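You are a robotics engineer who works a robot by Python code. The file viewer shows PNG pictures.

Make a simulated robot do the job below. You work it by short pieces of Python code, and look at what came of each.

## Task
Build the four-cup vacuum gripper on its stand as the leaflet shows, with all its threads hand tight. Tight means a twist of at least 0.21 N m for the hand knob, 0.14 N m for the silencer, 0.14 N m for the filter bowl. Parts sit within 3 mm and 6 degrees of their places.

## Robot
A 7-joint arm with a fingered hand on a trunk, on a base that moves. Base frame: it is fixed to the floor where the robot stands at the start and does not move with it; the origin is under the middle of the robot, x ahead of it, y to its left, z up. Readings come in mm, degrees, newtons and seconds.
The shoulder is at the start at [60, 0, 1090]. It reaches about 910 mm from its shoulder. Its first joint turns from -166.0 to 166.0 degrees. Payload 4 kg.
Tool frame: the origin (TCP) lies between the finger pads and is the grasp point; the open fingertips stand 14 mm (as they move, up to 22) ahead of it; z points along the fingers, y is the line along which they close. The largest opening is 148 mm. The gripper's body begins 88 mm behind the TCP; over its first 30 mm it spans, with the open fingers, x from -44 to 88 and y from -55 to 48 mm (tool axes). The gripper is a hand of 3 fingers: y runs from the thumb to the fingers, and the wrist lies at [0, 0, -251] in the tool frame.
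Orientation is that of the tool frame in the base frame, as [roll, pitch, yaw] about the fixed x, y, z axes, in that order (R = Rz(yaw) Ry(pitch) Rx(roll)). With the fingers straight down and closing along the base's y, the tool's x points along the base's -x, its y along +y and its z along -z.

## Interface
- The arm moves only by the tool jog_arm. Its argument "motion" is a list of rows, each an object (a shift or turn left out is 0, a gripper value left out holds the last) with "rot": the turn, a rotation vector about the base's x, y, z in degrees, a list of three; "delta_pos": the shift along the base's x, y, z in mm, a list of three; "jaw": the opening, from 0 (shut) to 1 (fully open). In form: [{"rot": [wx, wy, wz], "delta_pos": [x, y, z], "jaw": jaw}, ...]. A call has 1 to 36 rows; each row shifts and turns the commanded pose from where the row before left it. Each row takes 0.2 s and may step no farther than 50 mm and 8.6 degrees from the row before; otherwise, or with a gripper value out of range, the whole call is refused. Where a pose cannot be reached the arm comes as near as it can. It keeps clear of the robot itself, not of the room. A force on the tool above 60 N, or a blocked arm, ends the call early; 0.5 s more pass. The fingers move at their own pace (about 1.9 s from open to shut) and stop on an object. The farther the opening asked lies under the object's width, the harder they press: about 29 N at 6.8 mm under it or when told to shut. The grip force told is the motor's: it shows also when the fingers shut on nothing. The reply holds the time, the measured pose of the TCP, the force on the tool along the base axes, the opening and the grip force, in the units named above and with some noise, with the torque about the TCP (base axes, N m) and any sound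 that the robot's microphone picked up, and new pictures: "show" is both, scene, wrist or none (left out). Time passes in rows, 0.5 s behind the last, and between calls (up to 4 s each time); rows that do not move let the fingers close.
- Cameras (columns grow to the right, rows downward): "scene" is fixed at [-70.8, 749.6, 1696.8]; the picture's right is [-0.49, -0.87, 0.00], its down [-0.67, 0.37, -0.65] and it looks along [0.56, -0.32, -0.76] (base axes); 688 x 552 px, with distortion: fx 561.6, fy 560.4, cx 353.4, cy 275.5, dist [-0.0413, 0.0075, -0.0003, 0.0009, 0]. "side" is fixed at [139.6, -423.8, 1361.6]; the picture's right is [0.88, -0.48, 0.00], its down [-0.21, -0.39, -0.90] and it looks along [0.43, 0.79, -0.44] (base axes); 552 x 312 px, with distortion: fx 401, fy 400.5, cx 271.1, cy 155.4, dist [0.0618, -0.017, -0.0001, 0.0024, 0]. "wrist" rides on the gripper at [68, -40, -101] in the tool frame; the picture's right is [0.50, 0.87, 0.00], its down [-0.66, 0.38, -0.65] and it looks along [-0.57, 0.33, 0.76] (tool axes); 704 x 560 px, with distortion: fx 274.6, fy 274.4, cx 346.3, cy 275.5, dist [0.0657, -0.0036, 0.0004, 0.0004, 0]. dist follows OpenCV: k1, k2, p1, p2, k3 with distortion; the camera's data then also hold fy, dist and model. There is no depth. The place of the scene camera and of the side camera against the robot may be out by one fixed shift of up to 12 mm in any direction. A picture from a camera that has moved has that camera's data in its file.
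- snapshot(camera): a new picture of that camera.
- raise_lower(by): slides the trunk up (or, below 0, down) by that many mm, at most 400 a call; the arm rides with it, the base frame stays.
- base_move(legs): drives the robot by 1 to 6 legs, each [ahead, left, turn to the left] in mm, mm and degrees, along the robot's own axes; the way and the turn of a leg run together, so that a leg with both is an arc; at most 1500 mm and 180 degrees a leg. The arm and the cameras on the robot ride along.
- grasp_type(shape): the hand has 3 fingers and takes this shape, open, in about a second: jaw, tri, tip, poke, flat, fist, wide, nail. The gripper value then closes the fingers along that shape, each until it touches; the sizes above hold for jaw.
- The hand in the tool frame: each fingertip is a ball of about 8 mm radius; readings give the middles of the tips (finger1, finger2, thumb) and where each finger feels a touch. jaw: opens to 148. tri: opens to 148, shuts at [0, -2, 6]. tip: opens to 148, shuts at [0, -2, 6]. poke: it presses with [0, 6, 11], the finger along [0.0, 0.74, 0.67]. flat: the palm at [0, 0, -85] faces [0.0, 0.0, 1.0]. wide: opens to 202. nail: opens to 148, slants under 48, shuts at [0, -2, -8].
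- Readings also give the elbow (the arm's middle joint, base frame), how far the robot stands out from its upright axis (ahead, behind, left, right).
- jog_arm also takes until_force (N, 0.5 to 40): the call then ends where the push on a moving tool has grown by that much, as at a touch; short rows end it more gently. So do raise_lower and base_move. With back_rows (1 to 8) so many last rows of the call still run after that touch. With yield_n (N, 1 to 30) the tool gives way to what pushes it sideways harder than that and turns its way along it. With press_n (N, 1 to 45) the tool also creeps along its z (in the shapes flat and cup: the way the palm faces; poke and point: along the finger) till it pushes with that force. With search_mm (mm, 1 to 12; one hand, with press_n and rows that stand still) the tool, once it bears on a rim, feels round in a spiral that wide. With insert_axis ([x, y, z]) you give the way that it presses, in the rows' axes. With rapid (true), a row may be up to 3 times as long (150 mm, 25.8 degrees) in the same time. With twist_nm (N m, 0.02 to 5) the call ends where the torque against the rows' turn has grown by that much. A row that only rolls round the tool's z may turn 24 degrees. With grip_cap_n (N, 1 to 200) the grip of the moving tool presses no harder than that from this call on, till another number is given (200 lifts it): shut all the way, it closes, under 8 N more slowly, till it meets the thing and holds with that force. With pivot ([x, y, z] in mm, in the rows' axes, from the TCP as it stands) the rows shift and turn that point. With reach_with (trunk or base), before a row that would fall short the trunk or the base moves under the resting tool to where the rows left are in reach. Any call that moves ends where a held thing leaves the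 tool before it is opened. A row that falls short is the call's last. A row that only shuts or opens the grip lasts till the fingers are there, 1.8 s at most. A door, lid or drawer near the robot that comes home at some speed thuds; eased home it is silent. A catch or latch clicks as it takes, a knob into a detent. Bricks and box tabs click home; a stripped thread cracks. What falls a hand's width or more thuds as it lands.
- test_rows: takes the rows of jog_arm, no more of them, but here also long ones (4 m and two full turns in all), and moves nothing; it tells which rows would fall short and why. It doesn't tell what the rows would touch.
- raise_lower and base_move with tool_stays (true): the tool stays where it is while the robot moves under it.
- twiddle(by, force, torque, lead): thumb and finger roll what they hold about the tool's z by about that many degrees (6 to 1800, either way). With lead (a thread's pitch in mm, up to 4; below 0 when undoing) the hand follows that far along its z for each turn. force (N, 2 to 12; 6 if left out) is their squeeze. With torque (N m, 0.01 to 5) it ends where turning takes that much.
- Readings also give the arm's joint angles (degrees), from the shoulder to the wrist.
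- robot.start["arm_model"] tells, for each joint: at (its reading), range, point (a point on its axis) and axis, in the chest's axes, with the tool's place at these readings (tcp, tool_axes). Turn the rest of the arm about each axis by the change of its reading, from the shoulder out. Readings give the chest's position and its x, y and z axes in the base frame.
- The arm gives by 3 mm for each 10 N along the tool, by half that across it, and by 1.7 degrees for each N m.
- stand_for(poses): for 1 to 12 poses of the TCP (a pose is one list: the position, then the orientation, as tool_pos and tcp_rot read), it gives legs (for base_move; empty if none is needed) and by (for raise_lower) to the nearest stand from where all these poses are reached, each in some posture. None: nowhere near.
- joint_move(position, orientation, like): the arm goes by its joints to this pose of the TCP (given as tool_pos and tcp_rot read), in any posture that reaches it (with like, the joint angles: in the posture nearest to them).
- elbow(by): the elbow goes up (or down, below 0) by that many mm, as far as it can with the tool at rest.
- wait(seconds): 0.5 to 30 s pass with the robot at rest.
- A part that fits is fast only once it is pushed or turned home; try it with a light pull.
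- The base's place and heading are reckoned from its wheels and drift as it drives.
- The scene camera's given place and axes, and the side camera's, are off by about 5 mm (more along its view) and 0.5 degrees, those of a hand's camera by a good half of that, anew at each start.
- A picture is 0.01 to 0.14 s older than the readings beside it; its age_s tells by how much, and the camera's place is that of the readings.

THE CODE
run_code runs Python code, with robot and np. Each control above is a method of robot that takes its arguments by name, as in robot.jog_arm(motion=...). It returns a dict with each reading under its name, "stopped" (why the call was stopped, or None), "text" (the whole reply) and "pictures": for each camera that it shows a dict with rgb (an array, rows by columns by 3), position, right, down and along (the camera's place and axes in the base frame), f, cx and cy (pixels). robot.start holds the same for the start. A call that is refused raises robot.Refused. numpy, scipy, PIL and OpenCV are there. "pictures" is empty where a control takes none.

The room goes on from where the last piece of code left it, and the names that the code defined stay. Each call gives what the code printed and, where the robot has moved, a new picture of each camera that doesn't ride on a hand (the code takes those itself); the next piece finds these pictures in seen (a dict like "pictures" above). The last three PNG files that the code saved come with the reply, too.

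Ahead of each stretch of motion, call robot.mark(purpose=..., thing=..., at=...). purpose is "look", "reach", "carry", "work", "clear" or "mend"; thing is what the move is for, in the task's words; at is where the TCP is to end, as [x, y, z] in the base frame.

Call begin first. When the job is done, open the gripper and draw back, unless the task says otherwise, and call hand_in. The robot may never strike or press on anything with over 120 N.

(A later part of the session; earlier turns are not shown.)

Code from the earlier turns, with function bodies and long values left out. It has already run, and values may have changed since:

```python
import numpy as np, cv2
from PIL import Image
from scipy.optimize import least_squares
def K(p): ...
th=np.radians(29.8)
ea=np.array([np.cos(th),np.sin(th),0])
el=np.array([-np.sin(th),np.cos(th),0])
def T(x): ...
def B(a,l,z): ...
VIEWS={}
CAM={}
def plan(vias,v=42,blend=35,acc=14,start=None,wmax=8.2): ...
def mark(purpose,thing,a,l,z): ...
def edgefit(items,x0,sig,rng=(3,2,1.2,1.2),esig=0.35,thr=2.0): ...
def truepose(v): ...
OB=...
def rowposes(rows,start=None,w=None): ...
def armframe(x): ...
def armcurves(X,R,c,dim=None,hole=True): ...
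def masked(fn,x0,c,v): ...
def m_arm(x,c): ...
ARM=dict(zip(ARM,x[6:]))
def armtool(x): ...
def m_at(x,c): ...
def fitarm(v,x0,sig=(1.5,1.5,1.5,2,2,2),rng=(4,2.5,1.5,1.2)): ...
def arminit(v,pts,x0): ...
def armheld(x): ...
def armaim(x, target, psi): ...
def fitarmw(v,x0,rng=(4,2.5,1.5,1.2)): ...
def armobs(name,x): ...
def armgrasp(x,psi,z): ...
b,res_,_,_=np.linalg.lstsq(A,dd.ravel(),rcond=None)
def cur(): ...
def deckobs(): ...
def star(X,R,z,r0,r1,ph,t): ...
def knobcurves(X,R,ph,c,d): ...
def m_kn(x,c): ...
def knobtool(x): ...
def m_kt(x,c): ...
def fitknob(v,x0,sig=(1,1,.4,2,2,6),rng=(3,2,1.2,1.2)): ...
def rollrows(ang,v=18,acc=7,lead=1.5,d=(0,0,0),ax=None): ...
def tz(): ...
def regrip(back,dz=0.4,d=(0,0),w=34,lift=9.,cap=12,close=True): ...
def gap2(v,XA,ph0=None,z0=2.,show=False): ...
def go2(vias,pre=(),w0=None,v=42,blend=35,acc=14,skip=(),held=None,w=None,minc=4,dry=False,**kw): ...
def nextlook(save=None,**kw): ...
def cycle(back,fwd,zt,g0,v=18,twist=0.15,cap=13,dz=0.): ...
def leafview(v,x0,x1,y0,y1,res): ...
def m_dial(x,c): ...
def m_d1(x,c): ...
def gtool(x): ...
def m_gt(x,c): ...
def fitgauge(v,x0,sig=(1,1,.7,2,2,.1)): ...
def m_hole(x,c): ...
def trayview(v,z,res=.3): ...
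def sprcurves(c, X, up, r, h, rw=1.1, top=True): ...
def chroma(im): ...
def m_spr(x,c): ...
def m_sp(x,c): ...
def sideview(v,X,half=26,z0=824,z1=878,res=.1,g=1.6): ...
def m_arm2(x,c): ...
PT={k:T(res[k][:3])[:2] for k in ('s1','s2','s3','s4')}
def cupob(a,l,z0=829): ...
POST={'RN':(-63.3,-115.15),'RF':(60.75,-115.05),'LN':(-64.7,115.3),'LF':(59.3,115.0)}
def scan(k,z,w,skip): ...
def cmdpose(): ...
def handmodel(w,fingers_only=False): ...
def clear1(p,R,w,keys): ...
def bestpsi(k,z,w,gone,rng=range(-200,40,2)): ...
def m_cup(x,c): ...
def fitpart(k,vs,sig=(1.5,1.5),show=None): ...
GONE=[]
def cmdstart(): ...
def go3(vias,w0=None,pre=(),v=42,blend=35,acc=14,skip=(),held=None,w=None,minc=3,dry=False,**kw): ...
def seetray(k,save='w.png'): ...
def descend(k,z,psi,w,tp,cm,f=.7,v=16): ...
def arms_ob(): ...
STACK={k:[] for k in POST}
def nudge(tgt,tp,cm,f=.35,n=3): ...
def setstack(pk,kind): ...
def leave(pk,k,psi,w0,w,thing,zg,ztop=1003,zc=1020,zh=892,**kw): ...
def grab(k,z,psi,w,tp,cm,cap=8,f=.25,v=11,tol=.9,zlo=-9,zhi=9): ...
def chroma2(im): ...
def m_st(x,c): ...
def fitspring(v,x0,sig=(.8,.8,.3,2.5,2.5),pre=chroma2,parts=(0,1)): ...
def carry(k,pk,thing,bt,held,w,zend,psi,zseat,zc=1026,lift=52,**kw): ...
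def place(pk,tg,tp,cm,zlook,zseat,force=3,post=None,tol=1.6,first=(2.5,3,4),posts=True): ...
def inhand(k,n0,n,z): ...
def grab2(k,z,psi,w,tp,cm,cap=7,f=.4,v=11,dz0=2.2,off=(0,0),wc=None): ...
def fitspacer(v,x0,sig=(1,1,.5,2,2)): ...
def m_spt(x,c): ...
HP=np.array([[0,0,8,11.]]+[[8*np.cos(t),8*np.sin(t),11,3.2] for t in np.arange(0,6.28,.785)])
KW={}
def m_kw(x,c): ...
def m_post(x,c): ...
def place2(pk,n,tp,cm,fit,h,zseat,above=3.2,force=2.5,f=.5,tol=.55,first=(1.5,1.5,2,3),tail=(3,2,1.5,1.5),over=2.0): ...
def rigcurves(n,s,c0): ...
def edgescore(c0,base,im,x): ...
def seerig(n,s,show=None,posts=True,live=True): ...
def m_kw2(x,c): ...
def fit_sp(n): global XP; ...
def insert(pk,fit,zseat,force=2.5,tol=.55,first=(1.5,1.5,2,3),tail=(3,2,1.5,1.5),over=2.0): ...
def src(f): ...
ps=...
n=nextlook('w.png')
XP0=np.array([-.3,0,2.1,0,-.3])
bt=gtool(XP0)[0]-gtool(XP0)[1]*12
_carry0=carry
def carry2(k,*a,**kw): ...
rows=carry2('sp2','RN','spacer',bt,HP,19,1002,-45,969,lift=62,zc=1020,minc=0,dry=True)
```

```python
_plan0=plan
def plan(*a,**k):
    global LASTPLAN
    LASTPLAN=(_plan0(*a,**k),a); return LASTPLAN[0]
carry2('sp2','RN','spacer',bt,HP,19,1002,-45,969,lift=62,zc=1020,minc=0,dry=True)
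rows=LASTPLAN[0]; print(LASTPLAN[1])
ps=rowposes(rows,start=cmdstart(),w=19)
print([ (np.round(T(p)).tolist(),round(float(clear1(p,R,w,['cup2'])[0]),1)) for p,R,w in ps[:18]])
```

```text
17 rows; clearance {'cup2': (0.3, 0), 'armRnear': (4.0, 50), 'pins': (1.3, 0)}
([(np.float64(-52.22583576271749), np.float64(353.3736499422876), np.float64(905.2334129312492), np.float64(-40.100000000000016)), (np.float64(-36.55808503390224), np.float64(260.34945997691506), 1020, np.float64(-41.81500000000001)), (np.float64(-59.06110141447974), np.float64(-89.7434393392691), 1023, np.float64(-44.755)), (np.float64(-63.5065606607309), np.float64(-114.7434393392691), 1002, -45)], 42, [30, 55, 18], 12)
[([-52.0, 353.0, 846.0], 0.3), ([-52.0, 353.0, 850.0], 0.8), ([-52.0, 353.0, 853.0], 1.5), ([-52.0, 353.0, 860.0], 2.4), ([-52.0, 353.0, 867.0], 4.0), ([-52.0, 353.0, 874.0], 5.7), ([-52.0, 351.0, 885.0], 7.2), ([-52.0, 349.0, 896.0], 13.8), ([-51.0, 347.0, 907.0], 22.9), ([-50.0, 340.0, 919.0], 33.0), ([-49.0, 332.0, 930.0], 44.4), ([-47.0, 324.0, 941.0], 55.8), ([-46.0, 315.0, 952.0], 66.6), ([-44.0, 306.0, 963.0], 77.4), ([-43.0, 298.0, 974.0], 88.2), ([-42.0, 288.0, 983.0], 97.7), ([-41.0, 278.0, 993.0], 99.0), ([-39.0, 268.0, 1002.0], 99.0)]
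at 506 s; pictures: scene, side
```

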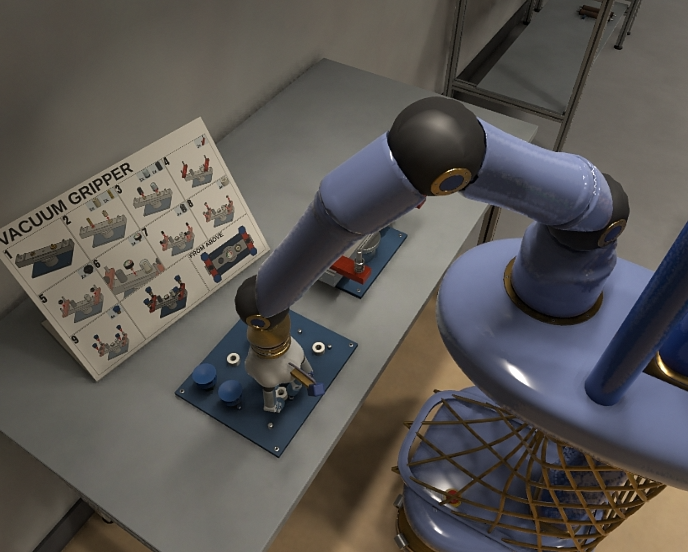

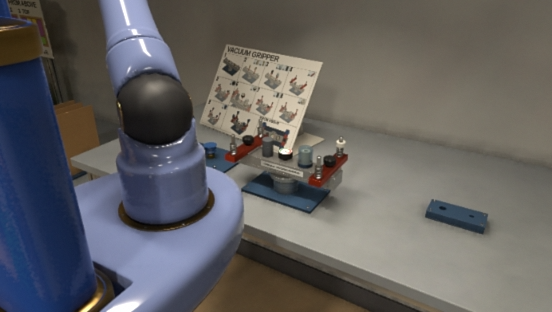

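```python
carry2('sp2','RN','spacer',bt,HP,19,1002,-45,969,lift=66,zc=1020,minc=0)
n=nextlook('w.png'); tp,cm=seerig(n,'R'); b=T(fit_sp(n)); print(b,np.array(POST['RN'])-b[:2],GONE)
```

```text
18 rows; clearance {'cup2': (0.3, 0), 'armRnear': (4.0, 53), 'pins': (1.2, 0)}
t=510.3 T=[ -60.46 -115.49 1000.7 ] psi=-44.8 tilt=[0.14 0.14] F=[-0.2   0.68 -0.6 ] M=[0.0, 0.01, -0.02] w=18.0 g=5.1 q=[-15.3, 16.6, -44.6, 127.2, 17.6, 42.3, -85.7] trunk=2.0  ['touch: [[7.9, 7.0, 4.9], [-10.2, 4.9, 5.5], [-2.0, -9.1, 5.6]]', "joints allow a turn about the tool's z of: [300.0, -100.0]"]
W121 camTCP [ -61.29 -115.36 1000.51] psi -44.79 tilt [0.06 0.19] tips [[14.3, 8.2, 4.6], [-14.5, 8.6, 6.3], [0.2, -16.3, 5.9]]
Traceback (most recent call last):
  File "code184", line 2, in <module>
    n=nextlook('w.png'); tp,cm=seerig(n,'R'); b=T(fit_sp(n)); print(b,np.array(POST['RN'])-b[:2],GONE)
                               ~~~~~~^^^^^^^
  File "code173", line 40, in seerig
    c0=he(VIEWS[n],HE); CAM[n]=c0; base=rigcurves(n,s,c0); p=VIEWS[n]
                                        ~~~~~~~~~^^^^^^^^
  File "code173", line 3, in rigcurves
    xa=res[s]; o,Ra=armframe(xa); C=c0['position']; base=[]
       ~~~^^^
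TypeError: list indices must be integers or slices, not str
at 510 s; pictures: scene, side, w.png
```

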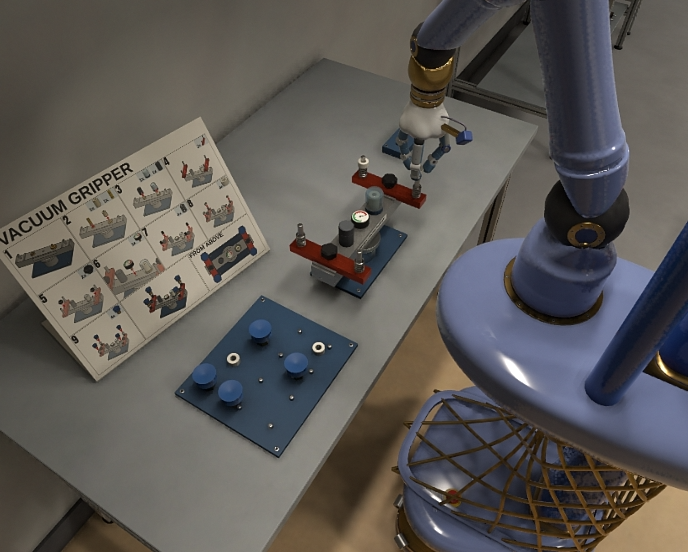

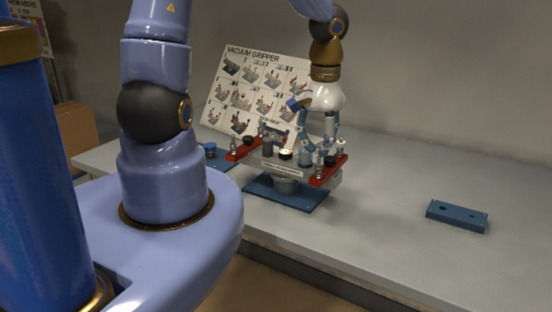

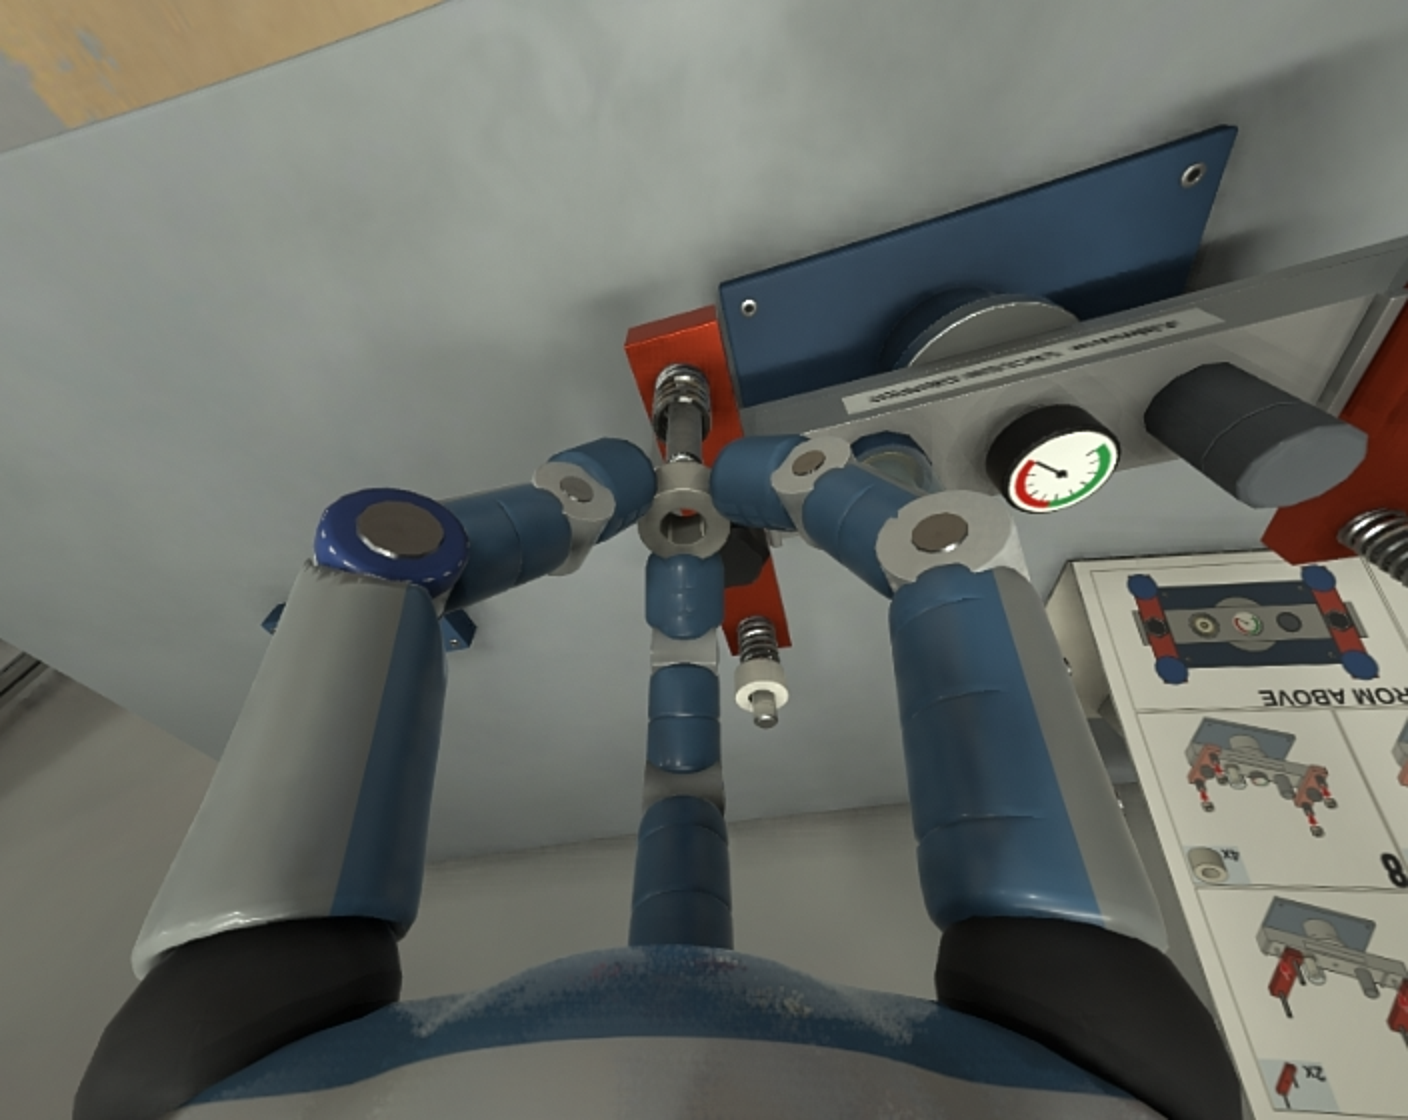

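```python
import types, dis
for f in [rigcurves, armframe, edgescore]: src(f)
g=globals()
used={}
def names(co):
    s={i.argval for i in dis.get_instructions(co) if i.opname=='LOAD_GLOBAL'}
    for c in co.co_consts:
        if isinstance(c,types.CodeType): s|=names(c)
    return s
for k,v in list(g.items()):
    if isinstance(v,types.FunctionType):
        for nm in names(v.__code__): used.setdefault(nm,[]).append(k)
for nm in ['res','pins','near','a','l','z','w','ps','c1','c2','gap','sh','q','rows','oa','ol','r_','n_','g','f','k','v','nm','names','used','src']:
    if nm in used: print(nm,used[nm])
print([ (k,np.round(v,2).tolist()) for k,v in g.items() if isinstance(v,np.ndarray) and v.ndim==1 and 5<=len(v)<=12])
print([k for k,v in g.items() if isinstance(v,dict) and ('R' in v or 'L' in v)])
```

```text
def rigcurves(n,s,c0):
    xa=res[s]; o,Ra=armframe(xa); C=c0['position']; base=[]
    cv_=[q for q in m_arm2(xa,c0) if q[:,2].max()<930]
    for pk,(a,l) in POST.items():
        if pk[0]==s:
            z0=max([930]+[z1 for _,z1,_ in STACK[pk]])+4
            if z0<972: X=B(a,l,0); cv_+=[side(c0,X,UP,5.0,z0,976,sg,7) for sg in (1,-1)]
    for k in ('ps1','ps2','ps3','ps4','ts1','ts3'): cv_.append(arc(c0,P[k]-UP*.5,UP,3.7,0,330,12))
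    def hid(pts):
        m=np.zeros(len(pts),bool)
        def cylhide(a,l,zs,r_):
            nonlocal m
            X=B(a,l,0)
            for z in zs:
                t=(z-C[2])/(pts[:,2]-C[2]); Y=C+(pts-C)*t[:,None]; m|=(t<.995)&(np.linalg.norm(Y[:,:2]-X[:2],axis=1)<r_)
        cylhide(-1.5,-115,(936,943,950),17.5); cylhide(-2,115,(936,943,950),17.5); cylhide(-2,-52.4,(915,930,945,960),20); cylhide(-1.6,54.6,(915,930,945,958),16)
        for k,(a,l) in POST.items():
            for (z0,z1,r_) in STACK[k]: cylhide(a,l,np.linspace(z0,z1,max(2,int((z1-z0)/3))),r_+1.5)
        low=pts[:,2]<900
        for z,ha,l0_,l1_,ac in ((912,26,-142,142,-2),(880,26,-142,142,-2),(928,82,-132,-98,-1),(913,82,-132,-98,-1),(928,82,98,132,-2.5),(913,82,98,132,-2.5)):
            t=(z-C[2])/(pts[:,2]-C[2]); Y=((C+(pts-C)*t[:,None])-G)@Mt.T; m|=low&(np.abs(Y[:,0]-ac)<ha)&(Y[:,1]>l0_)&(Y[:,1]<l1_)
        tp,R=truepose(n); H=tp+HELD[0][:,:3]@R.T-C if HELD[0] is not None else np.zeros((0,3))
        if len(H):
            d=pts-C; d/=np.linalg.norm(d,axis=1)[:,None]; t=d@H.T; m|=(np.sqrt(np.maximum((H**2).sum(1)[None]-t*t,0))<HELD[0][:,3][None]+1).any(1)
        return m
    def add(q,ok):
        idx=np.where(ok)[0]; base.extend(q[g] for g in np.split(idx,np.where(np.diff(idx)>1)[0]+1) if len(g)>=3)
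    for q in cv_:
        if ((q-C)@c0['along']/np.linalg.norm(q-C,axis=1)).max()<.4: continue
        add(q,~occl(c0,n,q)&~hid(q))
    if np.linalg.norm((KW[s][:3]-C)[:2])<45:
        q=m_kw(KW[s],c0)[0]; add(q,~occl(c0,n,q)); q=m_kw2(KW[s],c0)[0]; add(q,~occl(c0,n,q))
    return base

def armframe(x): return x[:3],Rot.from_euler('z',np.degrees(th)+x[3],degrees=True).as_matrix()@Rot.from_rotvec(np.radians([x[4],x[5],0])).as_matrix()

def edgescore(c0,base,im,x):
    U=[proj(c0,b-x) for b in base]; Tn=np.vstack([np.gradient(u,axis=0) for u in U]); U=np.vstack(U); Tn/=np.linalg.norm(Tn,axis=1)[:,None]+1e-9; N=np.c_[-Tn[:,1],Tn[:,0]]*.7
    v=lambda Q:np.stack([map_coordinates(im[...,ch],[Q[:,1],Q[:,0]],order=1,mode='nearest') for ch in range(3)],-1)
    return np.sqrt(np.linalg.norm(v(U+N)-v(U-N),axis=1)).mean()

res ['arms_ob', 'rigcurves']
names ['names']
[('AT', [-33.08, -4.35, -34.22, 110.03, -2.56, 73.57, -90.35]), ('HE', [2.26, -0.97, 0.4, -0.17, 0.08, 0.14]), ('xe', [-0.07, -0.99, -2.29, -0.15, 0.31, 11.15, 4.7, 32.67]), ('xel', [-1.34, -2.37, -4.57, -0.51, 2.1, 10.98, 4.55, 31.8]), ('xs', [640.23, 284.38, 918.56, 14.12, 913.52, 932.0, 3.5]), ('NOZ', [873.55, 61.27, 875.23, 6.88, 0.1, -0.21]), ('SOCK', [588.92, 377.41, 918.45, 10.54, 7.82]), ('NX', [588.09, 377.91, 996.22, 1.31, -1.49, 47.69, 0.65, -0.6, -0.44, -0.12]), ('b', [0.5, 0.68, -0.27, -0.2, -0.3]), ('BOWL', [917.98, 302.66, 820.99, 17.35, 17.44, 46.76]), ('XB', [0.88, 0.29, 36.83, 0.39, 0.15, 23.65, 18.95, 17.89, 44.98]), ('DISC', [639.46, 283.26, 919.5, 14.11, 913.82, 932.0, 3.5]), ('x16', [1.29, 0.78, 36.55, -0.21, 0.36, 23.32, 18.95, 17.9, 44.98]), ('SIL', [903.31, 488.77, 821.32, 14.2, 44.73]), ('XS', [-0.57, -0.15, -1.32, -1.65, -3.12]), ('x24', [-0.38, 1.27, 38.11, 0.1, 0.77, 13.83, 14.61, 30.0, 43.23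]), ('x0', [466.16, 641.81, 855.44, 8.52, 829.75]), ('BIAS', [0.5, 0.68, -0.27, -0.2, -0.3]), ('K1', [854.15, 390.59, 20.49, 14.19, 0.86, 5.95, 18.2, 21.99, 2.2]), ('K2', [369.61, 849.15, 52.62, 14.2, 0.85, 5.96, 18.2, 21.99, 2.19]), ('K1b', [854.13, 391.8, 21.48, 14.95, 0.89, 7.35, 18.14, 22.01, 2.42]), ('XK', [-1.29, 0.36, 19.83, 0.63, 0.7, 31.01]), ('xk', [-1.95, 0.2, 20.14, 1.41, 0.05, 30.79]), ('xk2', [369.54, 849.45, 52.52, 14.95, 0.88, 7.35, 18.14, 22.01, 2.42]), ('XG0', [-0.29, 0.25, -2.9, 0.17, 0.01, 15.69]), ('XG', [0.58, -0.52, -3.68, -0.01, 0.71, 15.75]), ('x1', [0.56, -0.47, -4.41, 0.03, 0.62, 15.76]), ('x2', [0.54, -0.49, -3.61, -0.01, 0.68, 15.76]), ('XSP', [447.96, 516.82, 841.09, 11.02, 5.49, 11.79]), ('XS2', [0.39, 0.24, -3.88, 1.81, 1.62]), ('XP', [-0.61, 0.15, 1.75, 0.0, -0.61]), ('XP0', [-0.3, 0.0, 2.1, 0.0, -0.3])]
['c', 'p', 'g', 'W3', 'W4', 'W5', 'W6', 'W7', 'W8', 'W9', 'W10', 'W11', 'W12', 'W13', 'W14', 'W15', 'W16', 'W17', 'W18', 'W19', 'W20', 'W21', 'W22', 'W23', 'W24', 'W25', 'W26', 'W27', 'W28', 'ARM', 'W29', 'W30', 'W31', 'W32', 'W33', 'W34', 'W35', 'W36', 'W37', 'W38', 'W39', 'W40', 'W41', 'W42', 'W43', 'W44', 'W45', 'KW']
at 510 s; pictures: none, as the robot has not moved
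```

```python
print(ARM, KW); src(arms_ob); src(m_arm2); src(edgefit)
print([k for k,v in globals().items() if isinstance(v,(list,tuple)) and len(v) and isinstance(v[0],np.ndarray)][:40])
for k in ('armR','armL','armRfar','armRnear','armLfar','armLnear'): print(k,OB[k].shape,OB[k].min(0),OB[k].max(0))
```

```text
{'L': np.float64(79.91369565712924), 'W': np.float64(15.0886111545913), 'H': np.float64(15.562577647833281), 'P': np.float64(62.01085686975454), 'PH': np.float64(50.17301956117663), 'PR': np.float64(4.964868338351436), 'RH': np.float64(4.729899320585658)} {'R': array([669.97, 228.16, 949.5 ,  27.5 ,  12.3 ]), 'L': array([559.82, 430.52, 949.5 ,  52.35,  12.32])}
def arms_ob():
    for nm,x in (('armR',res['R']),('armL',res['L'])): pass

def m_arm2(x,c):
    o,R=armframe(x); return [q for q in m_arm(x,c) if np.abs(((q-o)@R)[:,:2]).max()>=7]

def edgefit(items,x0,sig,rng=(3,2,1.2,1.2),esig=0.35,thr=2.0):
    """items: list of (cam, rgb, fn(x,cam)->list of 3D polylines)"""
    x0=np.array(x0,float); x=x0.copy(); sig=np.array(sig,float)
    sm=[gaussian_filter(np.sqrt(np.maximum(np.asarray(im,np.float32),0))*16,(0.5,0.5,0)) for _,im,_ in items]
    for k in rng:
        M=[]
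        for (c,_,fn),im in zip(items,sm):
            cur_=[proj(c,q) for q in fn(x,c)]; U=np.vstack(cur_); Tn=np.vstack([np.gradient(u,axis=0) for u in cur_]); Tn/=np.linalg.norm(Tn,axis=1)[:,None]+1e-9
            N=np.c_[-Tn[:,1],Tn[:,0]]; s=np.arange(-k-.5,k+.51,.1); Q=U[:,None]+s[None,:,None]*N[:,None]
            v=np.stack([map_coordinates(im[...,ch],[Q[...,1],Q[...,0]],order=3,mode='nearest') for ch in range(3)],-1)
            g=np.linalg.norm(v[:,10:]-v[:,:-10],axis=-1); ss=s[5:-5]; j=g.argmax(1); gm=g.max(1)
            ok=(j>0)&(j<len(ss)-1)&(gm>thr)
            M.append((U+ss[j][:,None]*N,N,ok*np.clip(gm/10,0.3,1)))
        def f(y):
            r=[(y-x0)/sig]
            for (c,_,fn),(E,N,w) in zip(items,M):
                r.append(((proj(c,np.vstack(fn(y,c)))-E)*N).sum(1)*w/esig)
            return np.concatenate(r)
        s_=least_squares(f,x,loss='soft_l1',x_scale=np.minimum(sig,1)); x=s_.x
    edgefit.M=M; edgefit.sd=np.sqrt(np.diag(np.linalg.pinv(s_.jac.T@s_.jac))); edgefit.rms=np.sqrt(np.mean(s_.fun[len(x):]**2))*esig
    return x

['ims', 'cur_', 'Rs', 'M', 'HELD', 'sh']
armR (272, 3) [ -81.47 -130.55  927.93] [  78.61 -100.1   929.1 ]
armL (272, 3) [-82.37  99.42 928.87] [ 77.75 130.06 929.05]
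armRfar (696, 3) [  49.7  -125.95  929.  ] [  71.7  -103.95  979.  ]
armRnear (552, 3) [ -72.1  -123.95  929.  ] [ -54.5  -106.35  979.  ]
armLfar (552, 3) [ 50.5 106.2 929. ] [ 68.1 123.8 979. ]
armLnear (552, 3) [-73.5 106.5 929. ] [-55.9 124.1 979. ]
at 510 s; pictures: none, as the robot has not moved
```

```python
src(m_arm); print(np.degrees(th), ea, el)
print(OB['armR'][:6],OB['armR'][-3:])
print([(n_,np.round(T(truepose(n_)[0])).tolist()) for n_ in list(VIEWS)[-60:]])
```

```text
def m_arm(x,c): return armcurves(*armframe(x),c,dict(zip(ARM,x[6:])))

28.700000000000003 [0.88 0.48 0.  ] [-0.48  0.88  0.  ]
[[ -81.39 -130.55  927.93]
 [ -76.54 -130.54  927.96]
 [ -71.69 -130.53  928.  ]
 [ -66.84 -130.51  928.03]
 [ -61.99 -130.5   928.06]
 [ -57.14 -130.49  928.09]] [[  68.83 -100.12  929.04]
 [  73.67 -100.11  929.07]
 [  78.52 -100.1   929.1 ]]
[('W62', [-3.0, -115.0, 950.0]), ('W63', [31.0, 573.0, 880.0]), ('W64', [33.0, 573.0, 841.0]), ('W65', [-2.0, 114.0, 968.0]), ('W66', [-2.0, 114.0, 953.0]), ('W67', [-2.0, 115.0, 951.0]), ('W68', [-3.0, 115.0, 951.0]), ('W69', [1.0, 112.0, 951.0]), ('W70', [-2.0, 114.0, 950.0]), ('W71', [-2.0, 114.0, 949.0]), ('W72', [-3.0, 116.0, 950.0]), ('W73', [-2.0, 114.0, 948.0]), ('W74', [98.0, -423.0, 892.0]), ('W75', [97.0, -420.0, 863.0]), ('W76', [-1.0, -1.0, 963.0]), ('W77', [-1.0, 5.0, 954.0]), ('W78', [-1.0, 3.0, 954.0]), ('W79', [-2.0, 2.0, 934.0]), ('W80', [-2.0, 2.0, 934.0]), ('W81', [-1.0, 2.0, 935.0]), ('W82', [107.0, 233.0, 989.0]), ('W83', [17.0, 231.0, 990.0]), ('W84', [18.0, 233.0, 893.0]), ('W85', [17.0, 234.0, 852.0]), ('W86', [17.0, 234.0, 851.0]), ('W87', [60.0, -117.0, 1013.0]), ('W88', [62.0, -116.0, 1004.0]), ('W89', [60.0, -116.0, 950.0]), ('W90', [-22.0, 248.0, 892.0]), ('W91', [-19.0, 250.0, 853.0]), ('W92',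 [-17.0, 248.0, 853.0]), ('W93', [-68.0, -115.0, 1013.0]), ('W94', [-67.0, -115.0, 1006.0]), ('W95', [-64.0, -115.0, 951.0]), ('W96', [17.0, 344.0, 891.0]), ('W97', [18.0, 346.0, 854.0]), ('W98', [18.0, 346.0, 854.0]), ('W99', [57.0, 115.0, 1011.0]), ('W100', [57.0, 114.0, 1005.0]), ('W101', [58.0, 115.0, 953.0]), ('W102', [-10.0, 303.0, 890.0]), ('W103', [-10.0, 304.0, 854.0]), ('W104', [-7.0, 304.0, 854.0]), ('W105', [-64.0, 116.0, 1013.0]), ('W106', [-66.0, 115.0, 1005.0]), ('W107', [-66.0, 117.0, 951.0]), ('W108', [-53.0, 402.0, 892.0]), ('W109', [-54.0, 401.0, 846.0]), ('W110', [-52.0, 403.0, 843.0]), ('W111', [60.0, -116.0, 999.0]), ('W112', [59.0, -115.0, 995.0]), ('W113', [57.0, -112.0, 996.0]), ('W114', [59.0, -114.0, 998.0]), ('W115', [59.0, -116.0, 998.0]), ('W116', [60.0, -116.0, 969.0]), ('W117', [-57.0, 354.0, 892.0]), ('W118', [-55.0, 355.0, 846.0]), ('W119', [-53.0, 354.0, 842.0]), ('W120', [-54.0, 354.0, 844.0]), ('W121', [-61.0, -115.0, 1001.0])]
at 510 s; pictures: none, as the robot has not moved
```

```python
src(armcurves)
def rebuild(key):
    Q=np.array([B(*p) for p in OB[key]]); o=Q.mean(0); U,S,Vt=np.linalg.svd(Q-o); ex,ey,ez=Vt
    if ex@ea<0: ex=-ex
    if ey@el<0: ey=-ey
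    ez=np.cross(ex,ey); R=np.c_[ex,ey,ez]; print(key,'half',np.abs((Q-o)@R).max(0),T(o))
    s=least_squares(lambda y:(armframe(np.r_[o,y])[1]-R).ravel(),[0,0,0]); return np.r_[o,s.x]
XR,XL=rebuild('armR'),rebuild('armL'); print(XR,XL)
for nm,x in (('R',XR),('L',XL)):
    o,R=armframe(x); print(nm,[T(o+R@np.array([s*ARM['P'],0,h])) for s in (1,-1) for h in (ARM['PH'],)])
print(POST)
```

```text
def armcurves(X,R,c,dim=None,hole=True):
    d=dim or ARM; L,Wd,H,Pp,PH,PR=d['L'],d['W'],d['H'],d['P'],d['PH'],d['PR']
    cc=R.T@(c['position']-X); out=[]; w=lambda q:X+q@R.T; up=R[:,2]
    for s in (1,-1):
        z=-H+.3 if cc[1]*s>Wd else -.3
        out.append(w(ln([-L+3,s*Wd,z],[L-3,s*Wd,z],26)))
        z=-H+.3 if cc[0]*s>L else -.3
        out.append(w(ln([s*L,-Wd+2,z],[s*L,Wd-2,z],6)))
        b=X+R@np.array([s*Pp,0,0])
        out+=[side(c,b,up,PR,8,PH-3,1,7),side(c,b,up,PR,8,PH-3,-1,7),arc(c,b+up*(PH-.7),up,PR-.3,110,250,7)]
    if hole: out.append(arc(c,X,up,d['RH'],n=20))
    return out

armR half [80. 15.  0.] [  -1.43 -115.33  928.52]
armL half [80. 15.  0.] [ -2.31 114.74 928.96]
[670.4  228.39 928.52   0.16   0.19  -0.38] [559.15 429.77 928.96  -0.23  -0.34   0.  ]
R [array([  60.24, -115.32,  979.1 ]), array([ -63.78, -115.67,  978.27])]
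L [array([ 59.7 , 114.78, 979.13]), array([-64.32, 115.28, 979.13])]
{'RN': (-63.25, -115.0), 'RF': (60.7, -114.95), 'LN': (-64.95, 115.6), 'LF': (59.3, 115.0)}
at 510 s; pictures: none, as the robot has not moved
```

```python
res={'R':np.r_[XR,list(ARM.values())],'L':np.r_[XL,list(ARM.values())]}; ARMPOSE={k:v.copy() for k,v in res.items()}
stk={k:list(v) for k,v in STACK.items()}
STACK['RF']=STACK['RF'][:1]
for n_,s in (('W114','R'),('W115','R'),('W116','R')):
    old=T(truepose(n_)[0]); keep=CAM[n_]
    try: tp_,_=seerig(n_,s,live=False); print(n_,'old',old,'new',T(tp_))
    except Exception as e: print(e)
    CAM[n_]=keep
STACK.update(stk)
n='W121'; tp,cm=seerig(n,'R',show='c.png'); b=T(fit_sp(n)); print(b,np.array(POST['RN'])-b[:2])
```

```text
W114 off prior [-0.76  1.    1.19] sd [0.05 0.05 0.22] rms 0.38 TCP [  58.95 -114.42  997.4 ] cmd [  58.95 -114.42  997.4 ] res [0. 0. 0.]
W114 old [  58.94 -114.42  997.51] new [  58.95 -114.42  997.4 ]
   W115 off prior [-1.25  0.63  0.41] sd [0.05 0.04 0.21] rms 0.39 TCP [  58.54 -115.88  997.47] cmd [  58.54 -115.88  997.47] res [0. 0. 0.]
W115 old [  58.53 -115.89  997.55] new [  58.54 -115.88  997.47]
   W116 off prior [-0.77  0.69 -0.06] sd [0.04 0.04 0.14] rms 0.42 TCP [  59.51 -116.24  968.58] cmd [  59.51 -116.24  968.58] res [0. 0. 0.]
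W116 old [  59.51 -116.25  968.63] new [  59.51 -116.24  968.58]
   W121 off prior [-0.04  0.23  0.63] sd [0.09 0.06 0.18] rms 0.38 TCP [ -61.71 -115.41 1001.09] cmd [ -63.27 -114.34 1001.73] res [ 1.57 -1.07 -0.64]
spacer in tool [-1.09  0.72  1.87 -0.2   0.14] bottom in tool [-1.06  0.76 13.87] rms 0.36 tips [-0.21  0.25  5.6 ] | bottom [ -60.41 -115.57  987.22] up [-0.1  -0.43]
[ -60.41 -115.57  987.22] [-2.84  0.57]
at 510 s; pictures: scene, side, c.png
```

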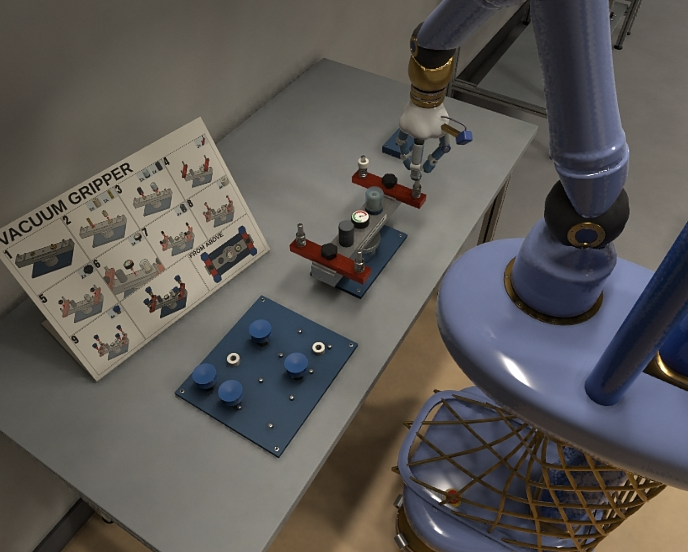

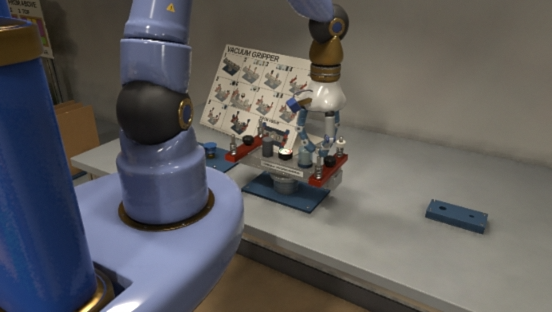

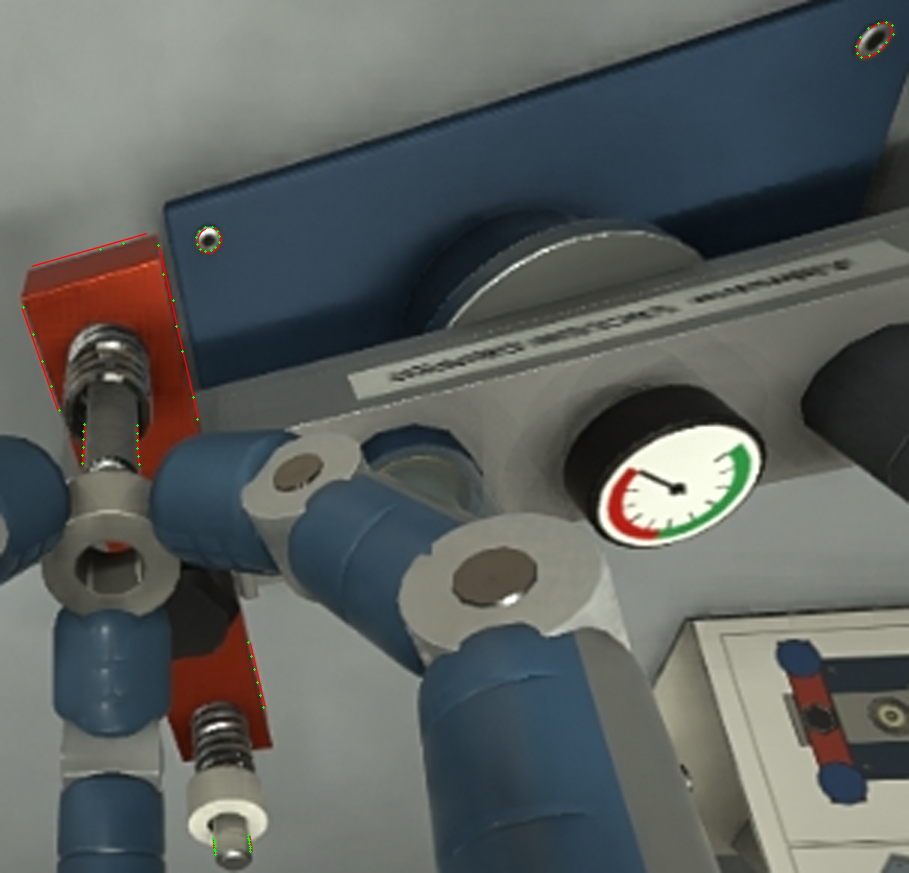

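```python
for n_ in ('W110','W111','W115','W116','W120','W121'):
    print(n_); x_,im=fitspacer(n_,[0,0,2.1,0,0],sig=(2,2,2,1,1)); print('   sd',edgefit.sd)
Image.fromarray(im).save('c.png')
```

```text
W110
spacer in tool [ 0.65  0.47  1.51 -1.5  -0.47] bottom in tool [ 0.55  0.78 13.51] rms 0.24 tips [0.76 0.66 5.6 ] | bottom [-51.81 403.7  829.58] up [-1.57 -0.3 ]
   sd [0.21 0.13 0.33 0.7  0.49]
W111
spacer in tool [ 0.17  1.26  2.34 -0.4  -1.69] bottom in tool [-0.18  1.35 14.33] rms 0.36 tips [0.17 0.85 4.67] | bottom [  60.93 -115.71  984.57] up [-1.39  1.07]
   sd [0.23 0.14 0.35 0.62 0.54]
W115
spacer in tool [-0.01  1.32  2.26 -1.06 -1.34] bottom in tool [-0.29  1.54 14.25] rms 0.30 tips [0.26 0.9  4.87] | bottom [  59.95 -115.15  983.3 ] up [-1.8   0.37]
   sd [0.22 0.13 0.34 0.72 0.54]
W116
spacer in tool [-0.16  1.53  2.47 -0.37 -1.07] bottom in tool [-0.38  1.61 14.47] rms 0.31 tips [0.26 0.9  4.87] | bottom [  61.02 -115.53  954.17] up [-1.02  0.54]
   sd [0.22 0.13 0.34 0.6  0.51]
W120
spacer in tool [-0.58  0.13  1.7  -0.01 -0.53] bottom in tool [-0.69  0.13 13.7 ] rms 0.23 tips [-0.11 -0.3   6.03] | bottom [-53.21 353.91 829.97] up [-0.34  0.47]
   sd [0.22 0.12 0.33 0.59 0.5 ]
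W121
spacer in tool [-0.93  0.63  1.61 -0.12  0.31] bottom in tool [-0.86  0.66 13.61] rms 0.36 tips [-0.21  0.25  5.6 ] | bottom [ -60.62 -115.5   987.48] up [ 0.08 -0.5 ]
   sd [0.25 0.14 0.36 0.63 0.55]
at 510 s; pictures: c.png
```

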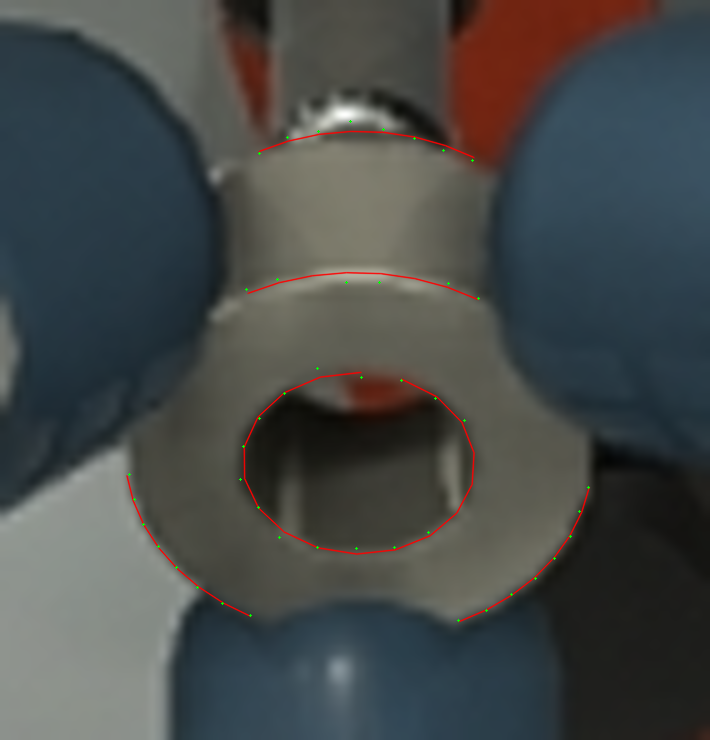

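```python
XP0=np.array([-.8,.55,1.65,0,0]); b=T(fit_sp(n))
mark('carry','spacer',*POST['RN'],968.4)
r=nudge(T(tp)+np.r_[np.array(POST['RN'])-b[:2],981.9-b[2]],tp,cm,f=.35)
n=insert('RN',fit_sp,954.6)
```

```text
spacer in tool [-0.92  0.64  1.62 -0.14  0.29] bottom in tool [-0.86  0.67 13.62] rms 0.36 tips [-0.21  0.25  5.6 ] | bottom [ -60.61 -115.49  987.47] up [ 0.05 -0.5 ]
t=511.2 T=[ -64.36 -114.49  994.7 ] psi=-44.8 tilt=[0.14 0.  ] F=[-0.53  0.29 -0.2 ] M=[-0.01, 0.02, 0.01] w=18.0 g=5.2 q=[-15.0, 16.7, -44.2, 128.3, 18.1, 41.0, -86.2] trunk=2.0  ['touch: [[8.2, 7.3, 5.1], [-10.3, 6.0, 6.6], [-2.6, -10.6, 5.1]]', "joints allow a turn about the tool's z of: [300.0, -100.0]"]
W122 camTCP [ -65.02 -114.56  995.1 ] psi -44.78 tilt [0.1  0.11] tips [[14.3, 8.2, 4.6], [-14.5, 8.6, 6.3], [0.2, -16.3, 5.9]]
   W122 off prior [-0.09  0.31  0.72] sd [0.09 0.08 0.18] rms 0.47 TCP [ -65.52 -114.42  995.5 ] cmd [ -64.81 -114.63  995.73] res [-0.71  0.21 -0.23]
spacer in tool [-1.08  0.76  1.72  0.04  0.63] bottom in tool [-0.95  0.75 13.72] rms 0.36 tips [-0.21  0.25  5.6 ] | bottom [ -64.29 -114.53  981.79] up [ 0.37 -0.53]
  left [ 1.04 -0.47] gap 3.2
t=514.2 T=[ -63.4  -116.27  968.3 ] psi=-44.8 tilt=[0.14 0.14] F=[1.34 1.2  1.3 ] M=[0.03, -0.02, 0.01] w=18.0 g=6.3 q=[-11.0, 20.8, -40.5, 129.3, 23.0, 36.8, -90.7] trunk=2.0 stopped in row 12: the force on the tool changed by as much as was asked; the commanded pose now lies on the row's line, as far along as the tool got ['touch: [[7.8, 7.1, 6.2], [-9.8, 5.9, 6.2], [-1.6, -10.1, 4.5]]', "joints allow a turn about the tool's z of: [300.0, -160.0]", "stopped in row 12: the force on the tool changed by as much as was asked; the commanded pose now lies on the row's line, as far along as the tool got"]
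W123 camTCP [ -63.74 -115.75  968.47] psi -44.70 tilt [0.11 0.21] tips [[14.3, 9.0, 6.1], [-14.5, 8.6, 6.3], [0.2, -14.8, 4.7]]
   W123 off prior [-1.69 -0.41  1.35] sd [0.1  0.09 0.19] rms 0.41 TCP [ -66.13 -115.74  969.61] cmd [ -64.12 -115.02  968.5 ] res [-2.01 -0.72  1.11]
spacer in tool [-1.08  1.11  1.59 -0.61 -1.15] bottom in tool [-1.32  1.24 13.59] rms 0.27 tips [0.   1.39 5.7 ] | bottom [ -64.29 -115.74  956.03] up [-1.36  0.17]
  lower end [ -64.29 -115.74  956.03] seat 954.6
at 514 s; pictures: scene, side, c.png, w.png
```

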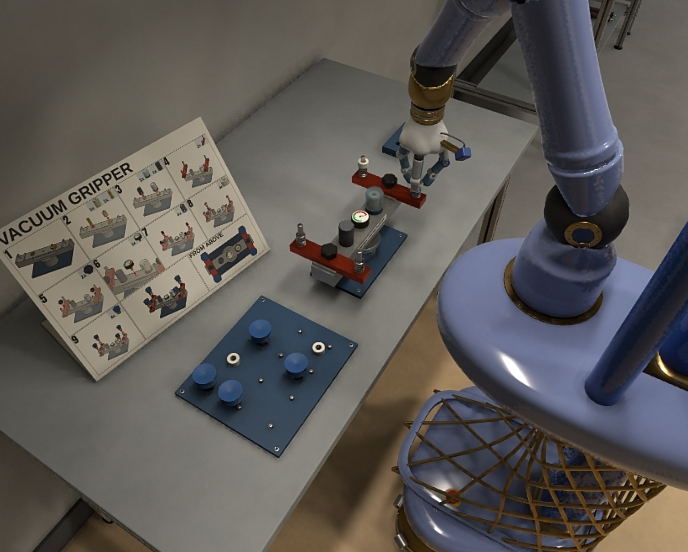

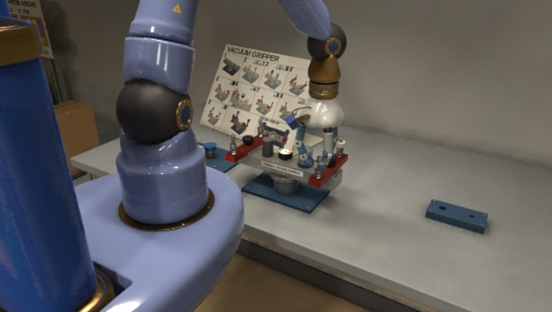

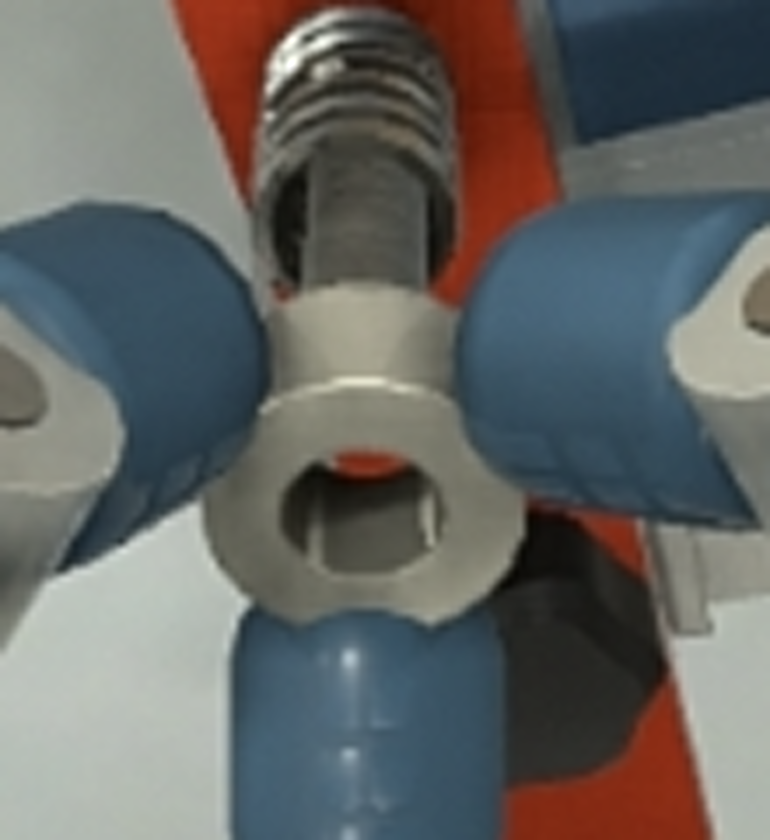

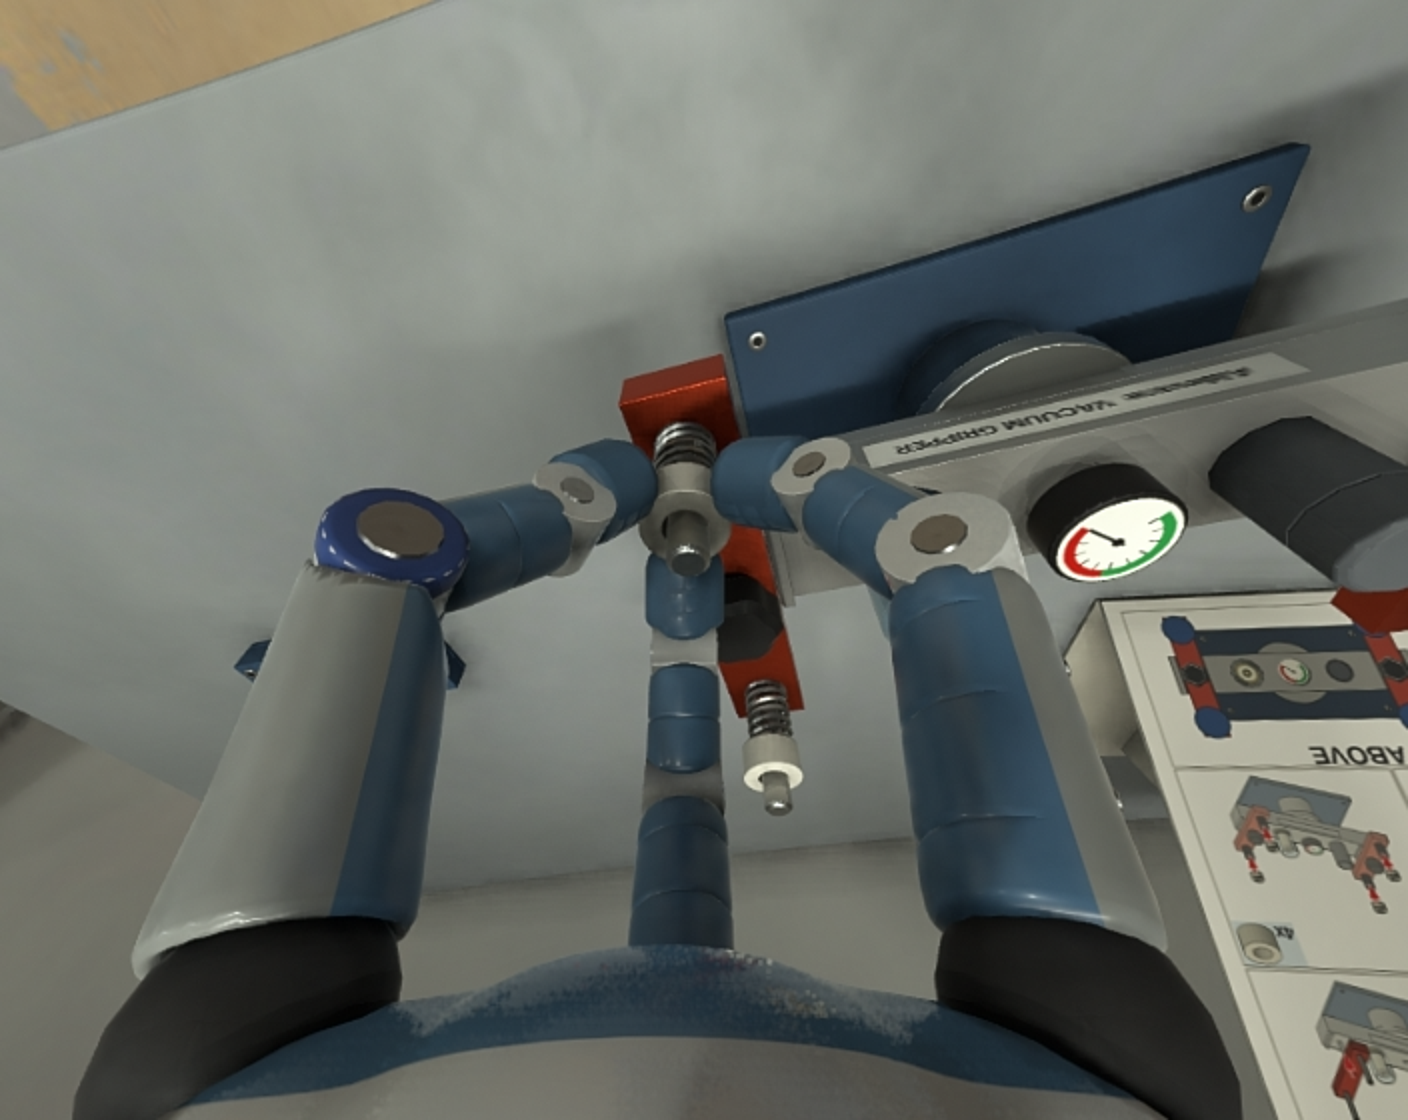

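```python
bestpsi('sp4',843.7,31,GONE,range(-140,30,2)); bestpsi('sp1',843.7,31,GONE,range(-140,30,2))
r=leave('RN','sp4',-103,31,31,'spacer',843.7); setstack('RN','spacer')
n,tp,cm=seetray('sp4'); print(fitpart('sp4',[n]),PT['sp4'])
```

```text
sp4 843.7 31 [(-102, 6.4, 'cup4'), (16, 6.6, 'cup1')]
sp1 843.7 31 [(-104, 8.9, 'pins'), (16, 8.9, 'pins')]
18 rows; clearance {'armRnear': (8.7, 3)}
t=519.2 T=[ 58.13 341.85 893.  ] psi=-103.2 tilt=[-0.12 -0.07] F=[-0.07 -0.76  0.4 ] M=[0.0, -0.02, 0.01] w=30.8 g=0.1 q=[-57.3, 55.8, -34.9, 83.8, 36.7, 52.3, 25.3] trunk=2.0  ["joints allow a turn about the tool's z of: [160.0, -260.0]"]
W124 camTCP [ 59.01 341.79 893.08] psi -103.10 tilt [-0.01 -0.06] tips [[19.8, 11.5, 6.3], [-19.9, 12.1, 5.9], [0.6, -22.0, 6.8]]
  used ['cup1', 'cup2', 'cup3', 'cup4', 'sp4'] shift [-0.58 -0.51 -0.52] rms 0.34 TCP [ 58.26 341.61 892.56] cmd [ 58.25 341.83 892.33] res [ 0.02 -0.22  0.22]
[ 58.56 342.11] [ 58.59 341.92]
at 519 s; pictures: scene, side, w.png
```

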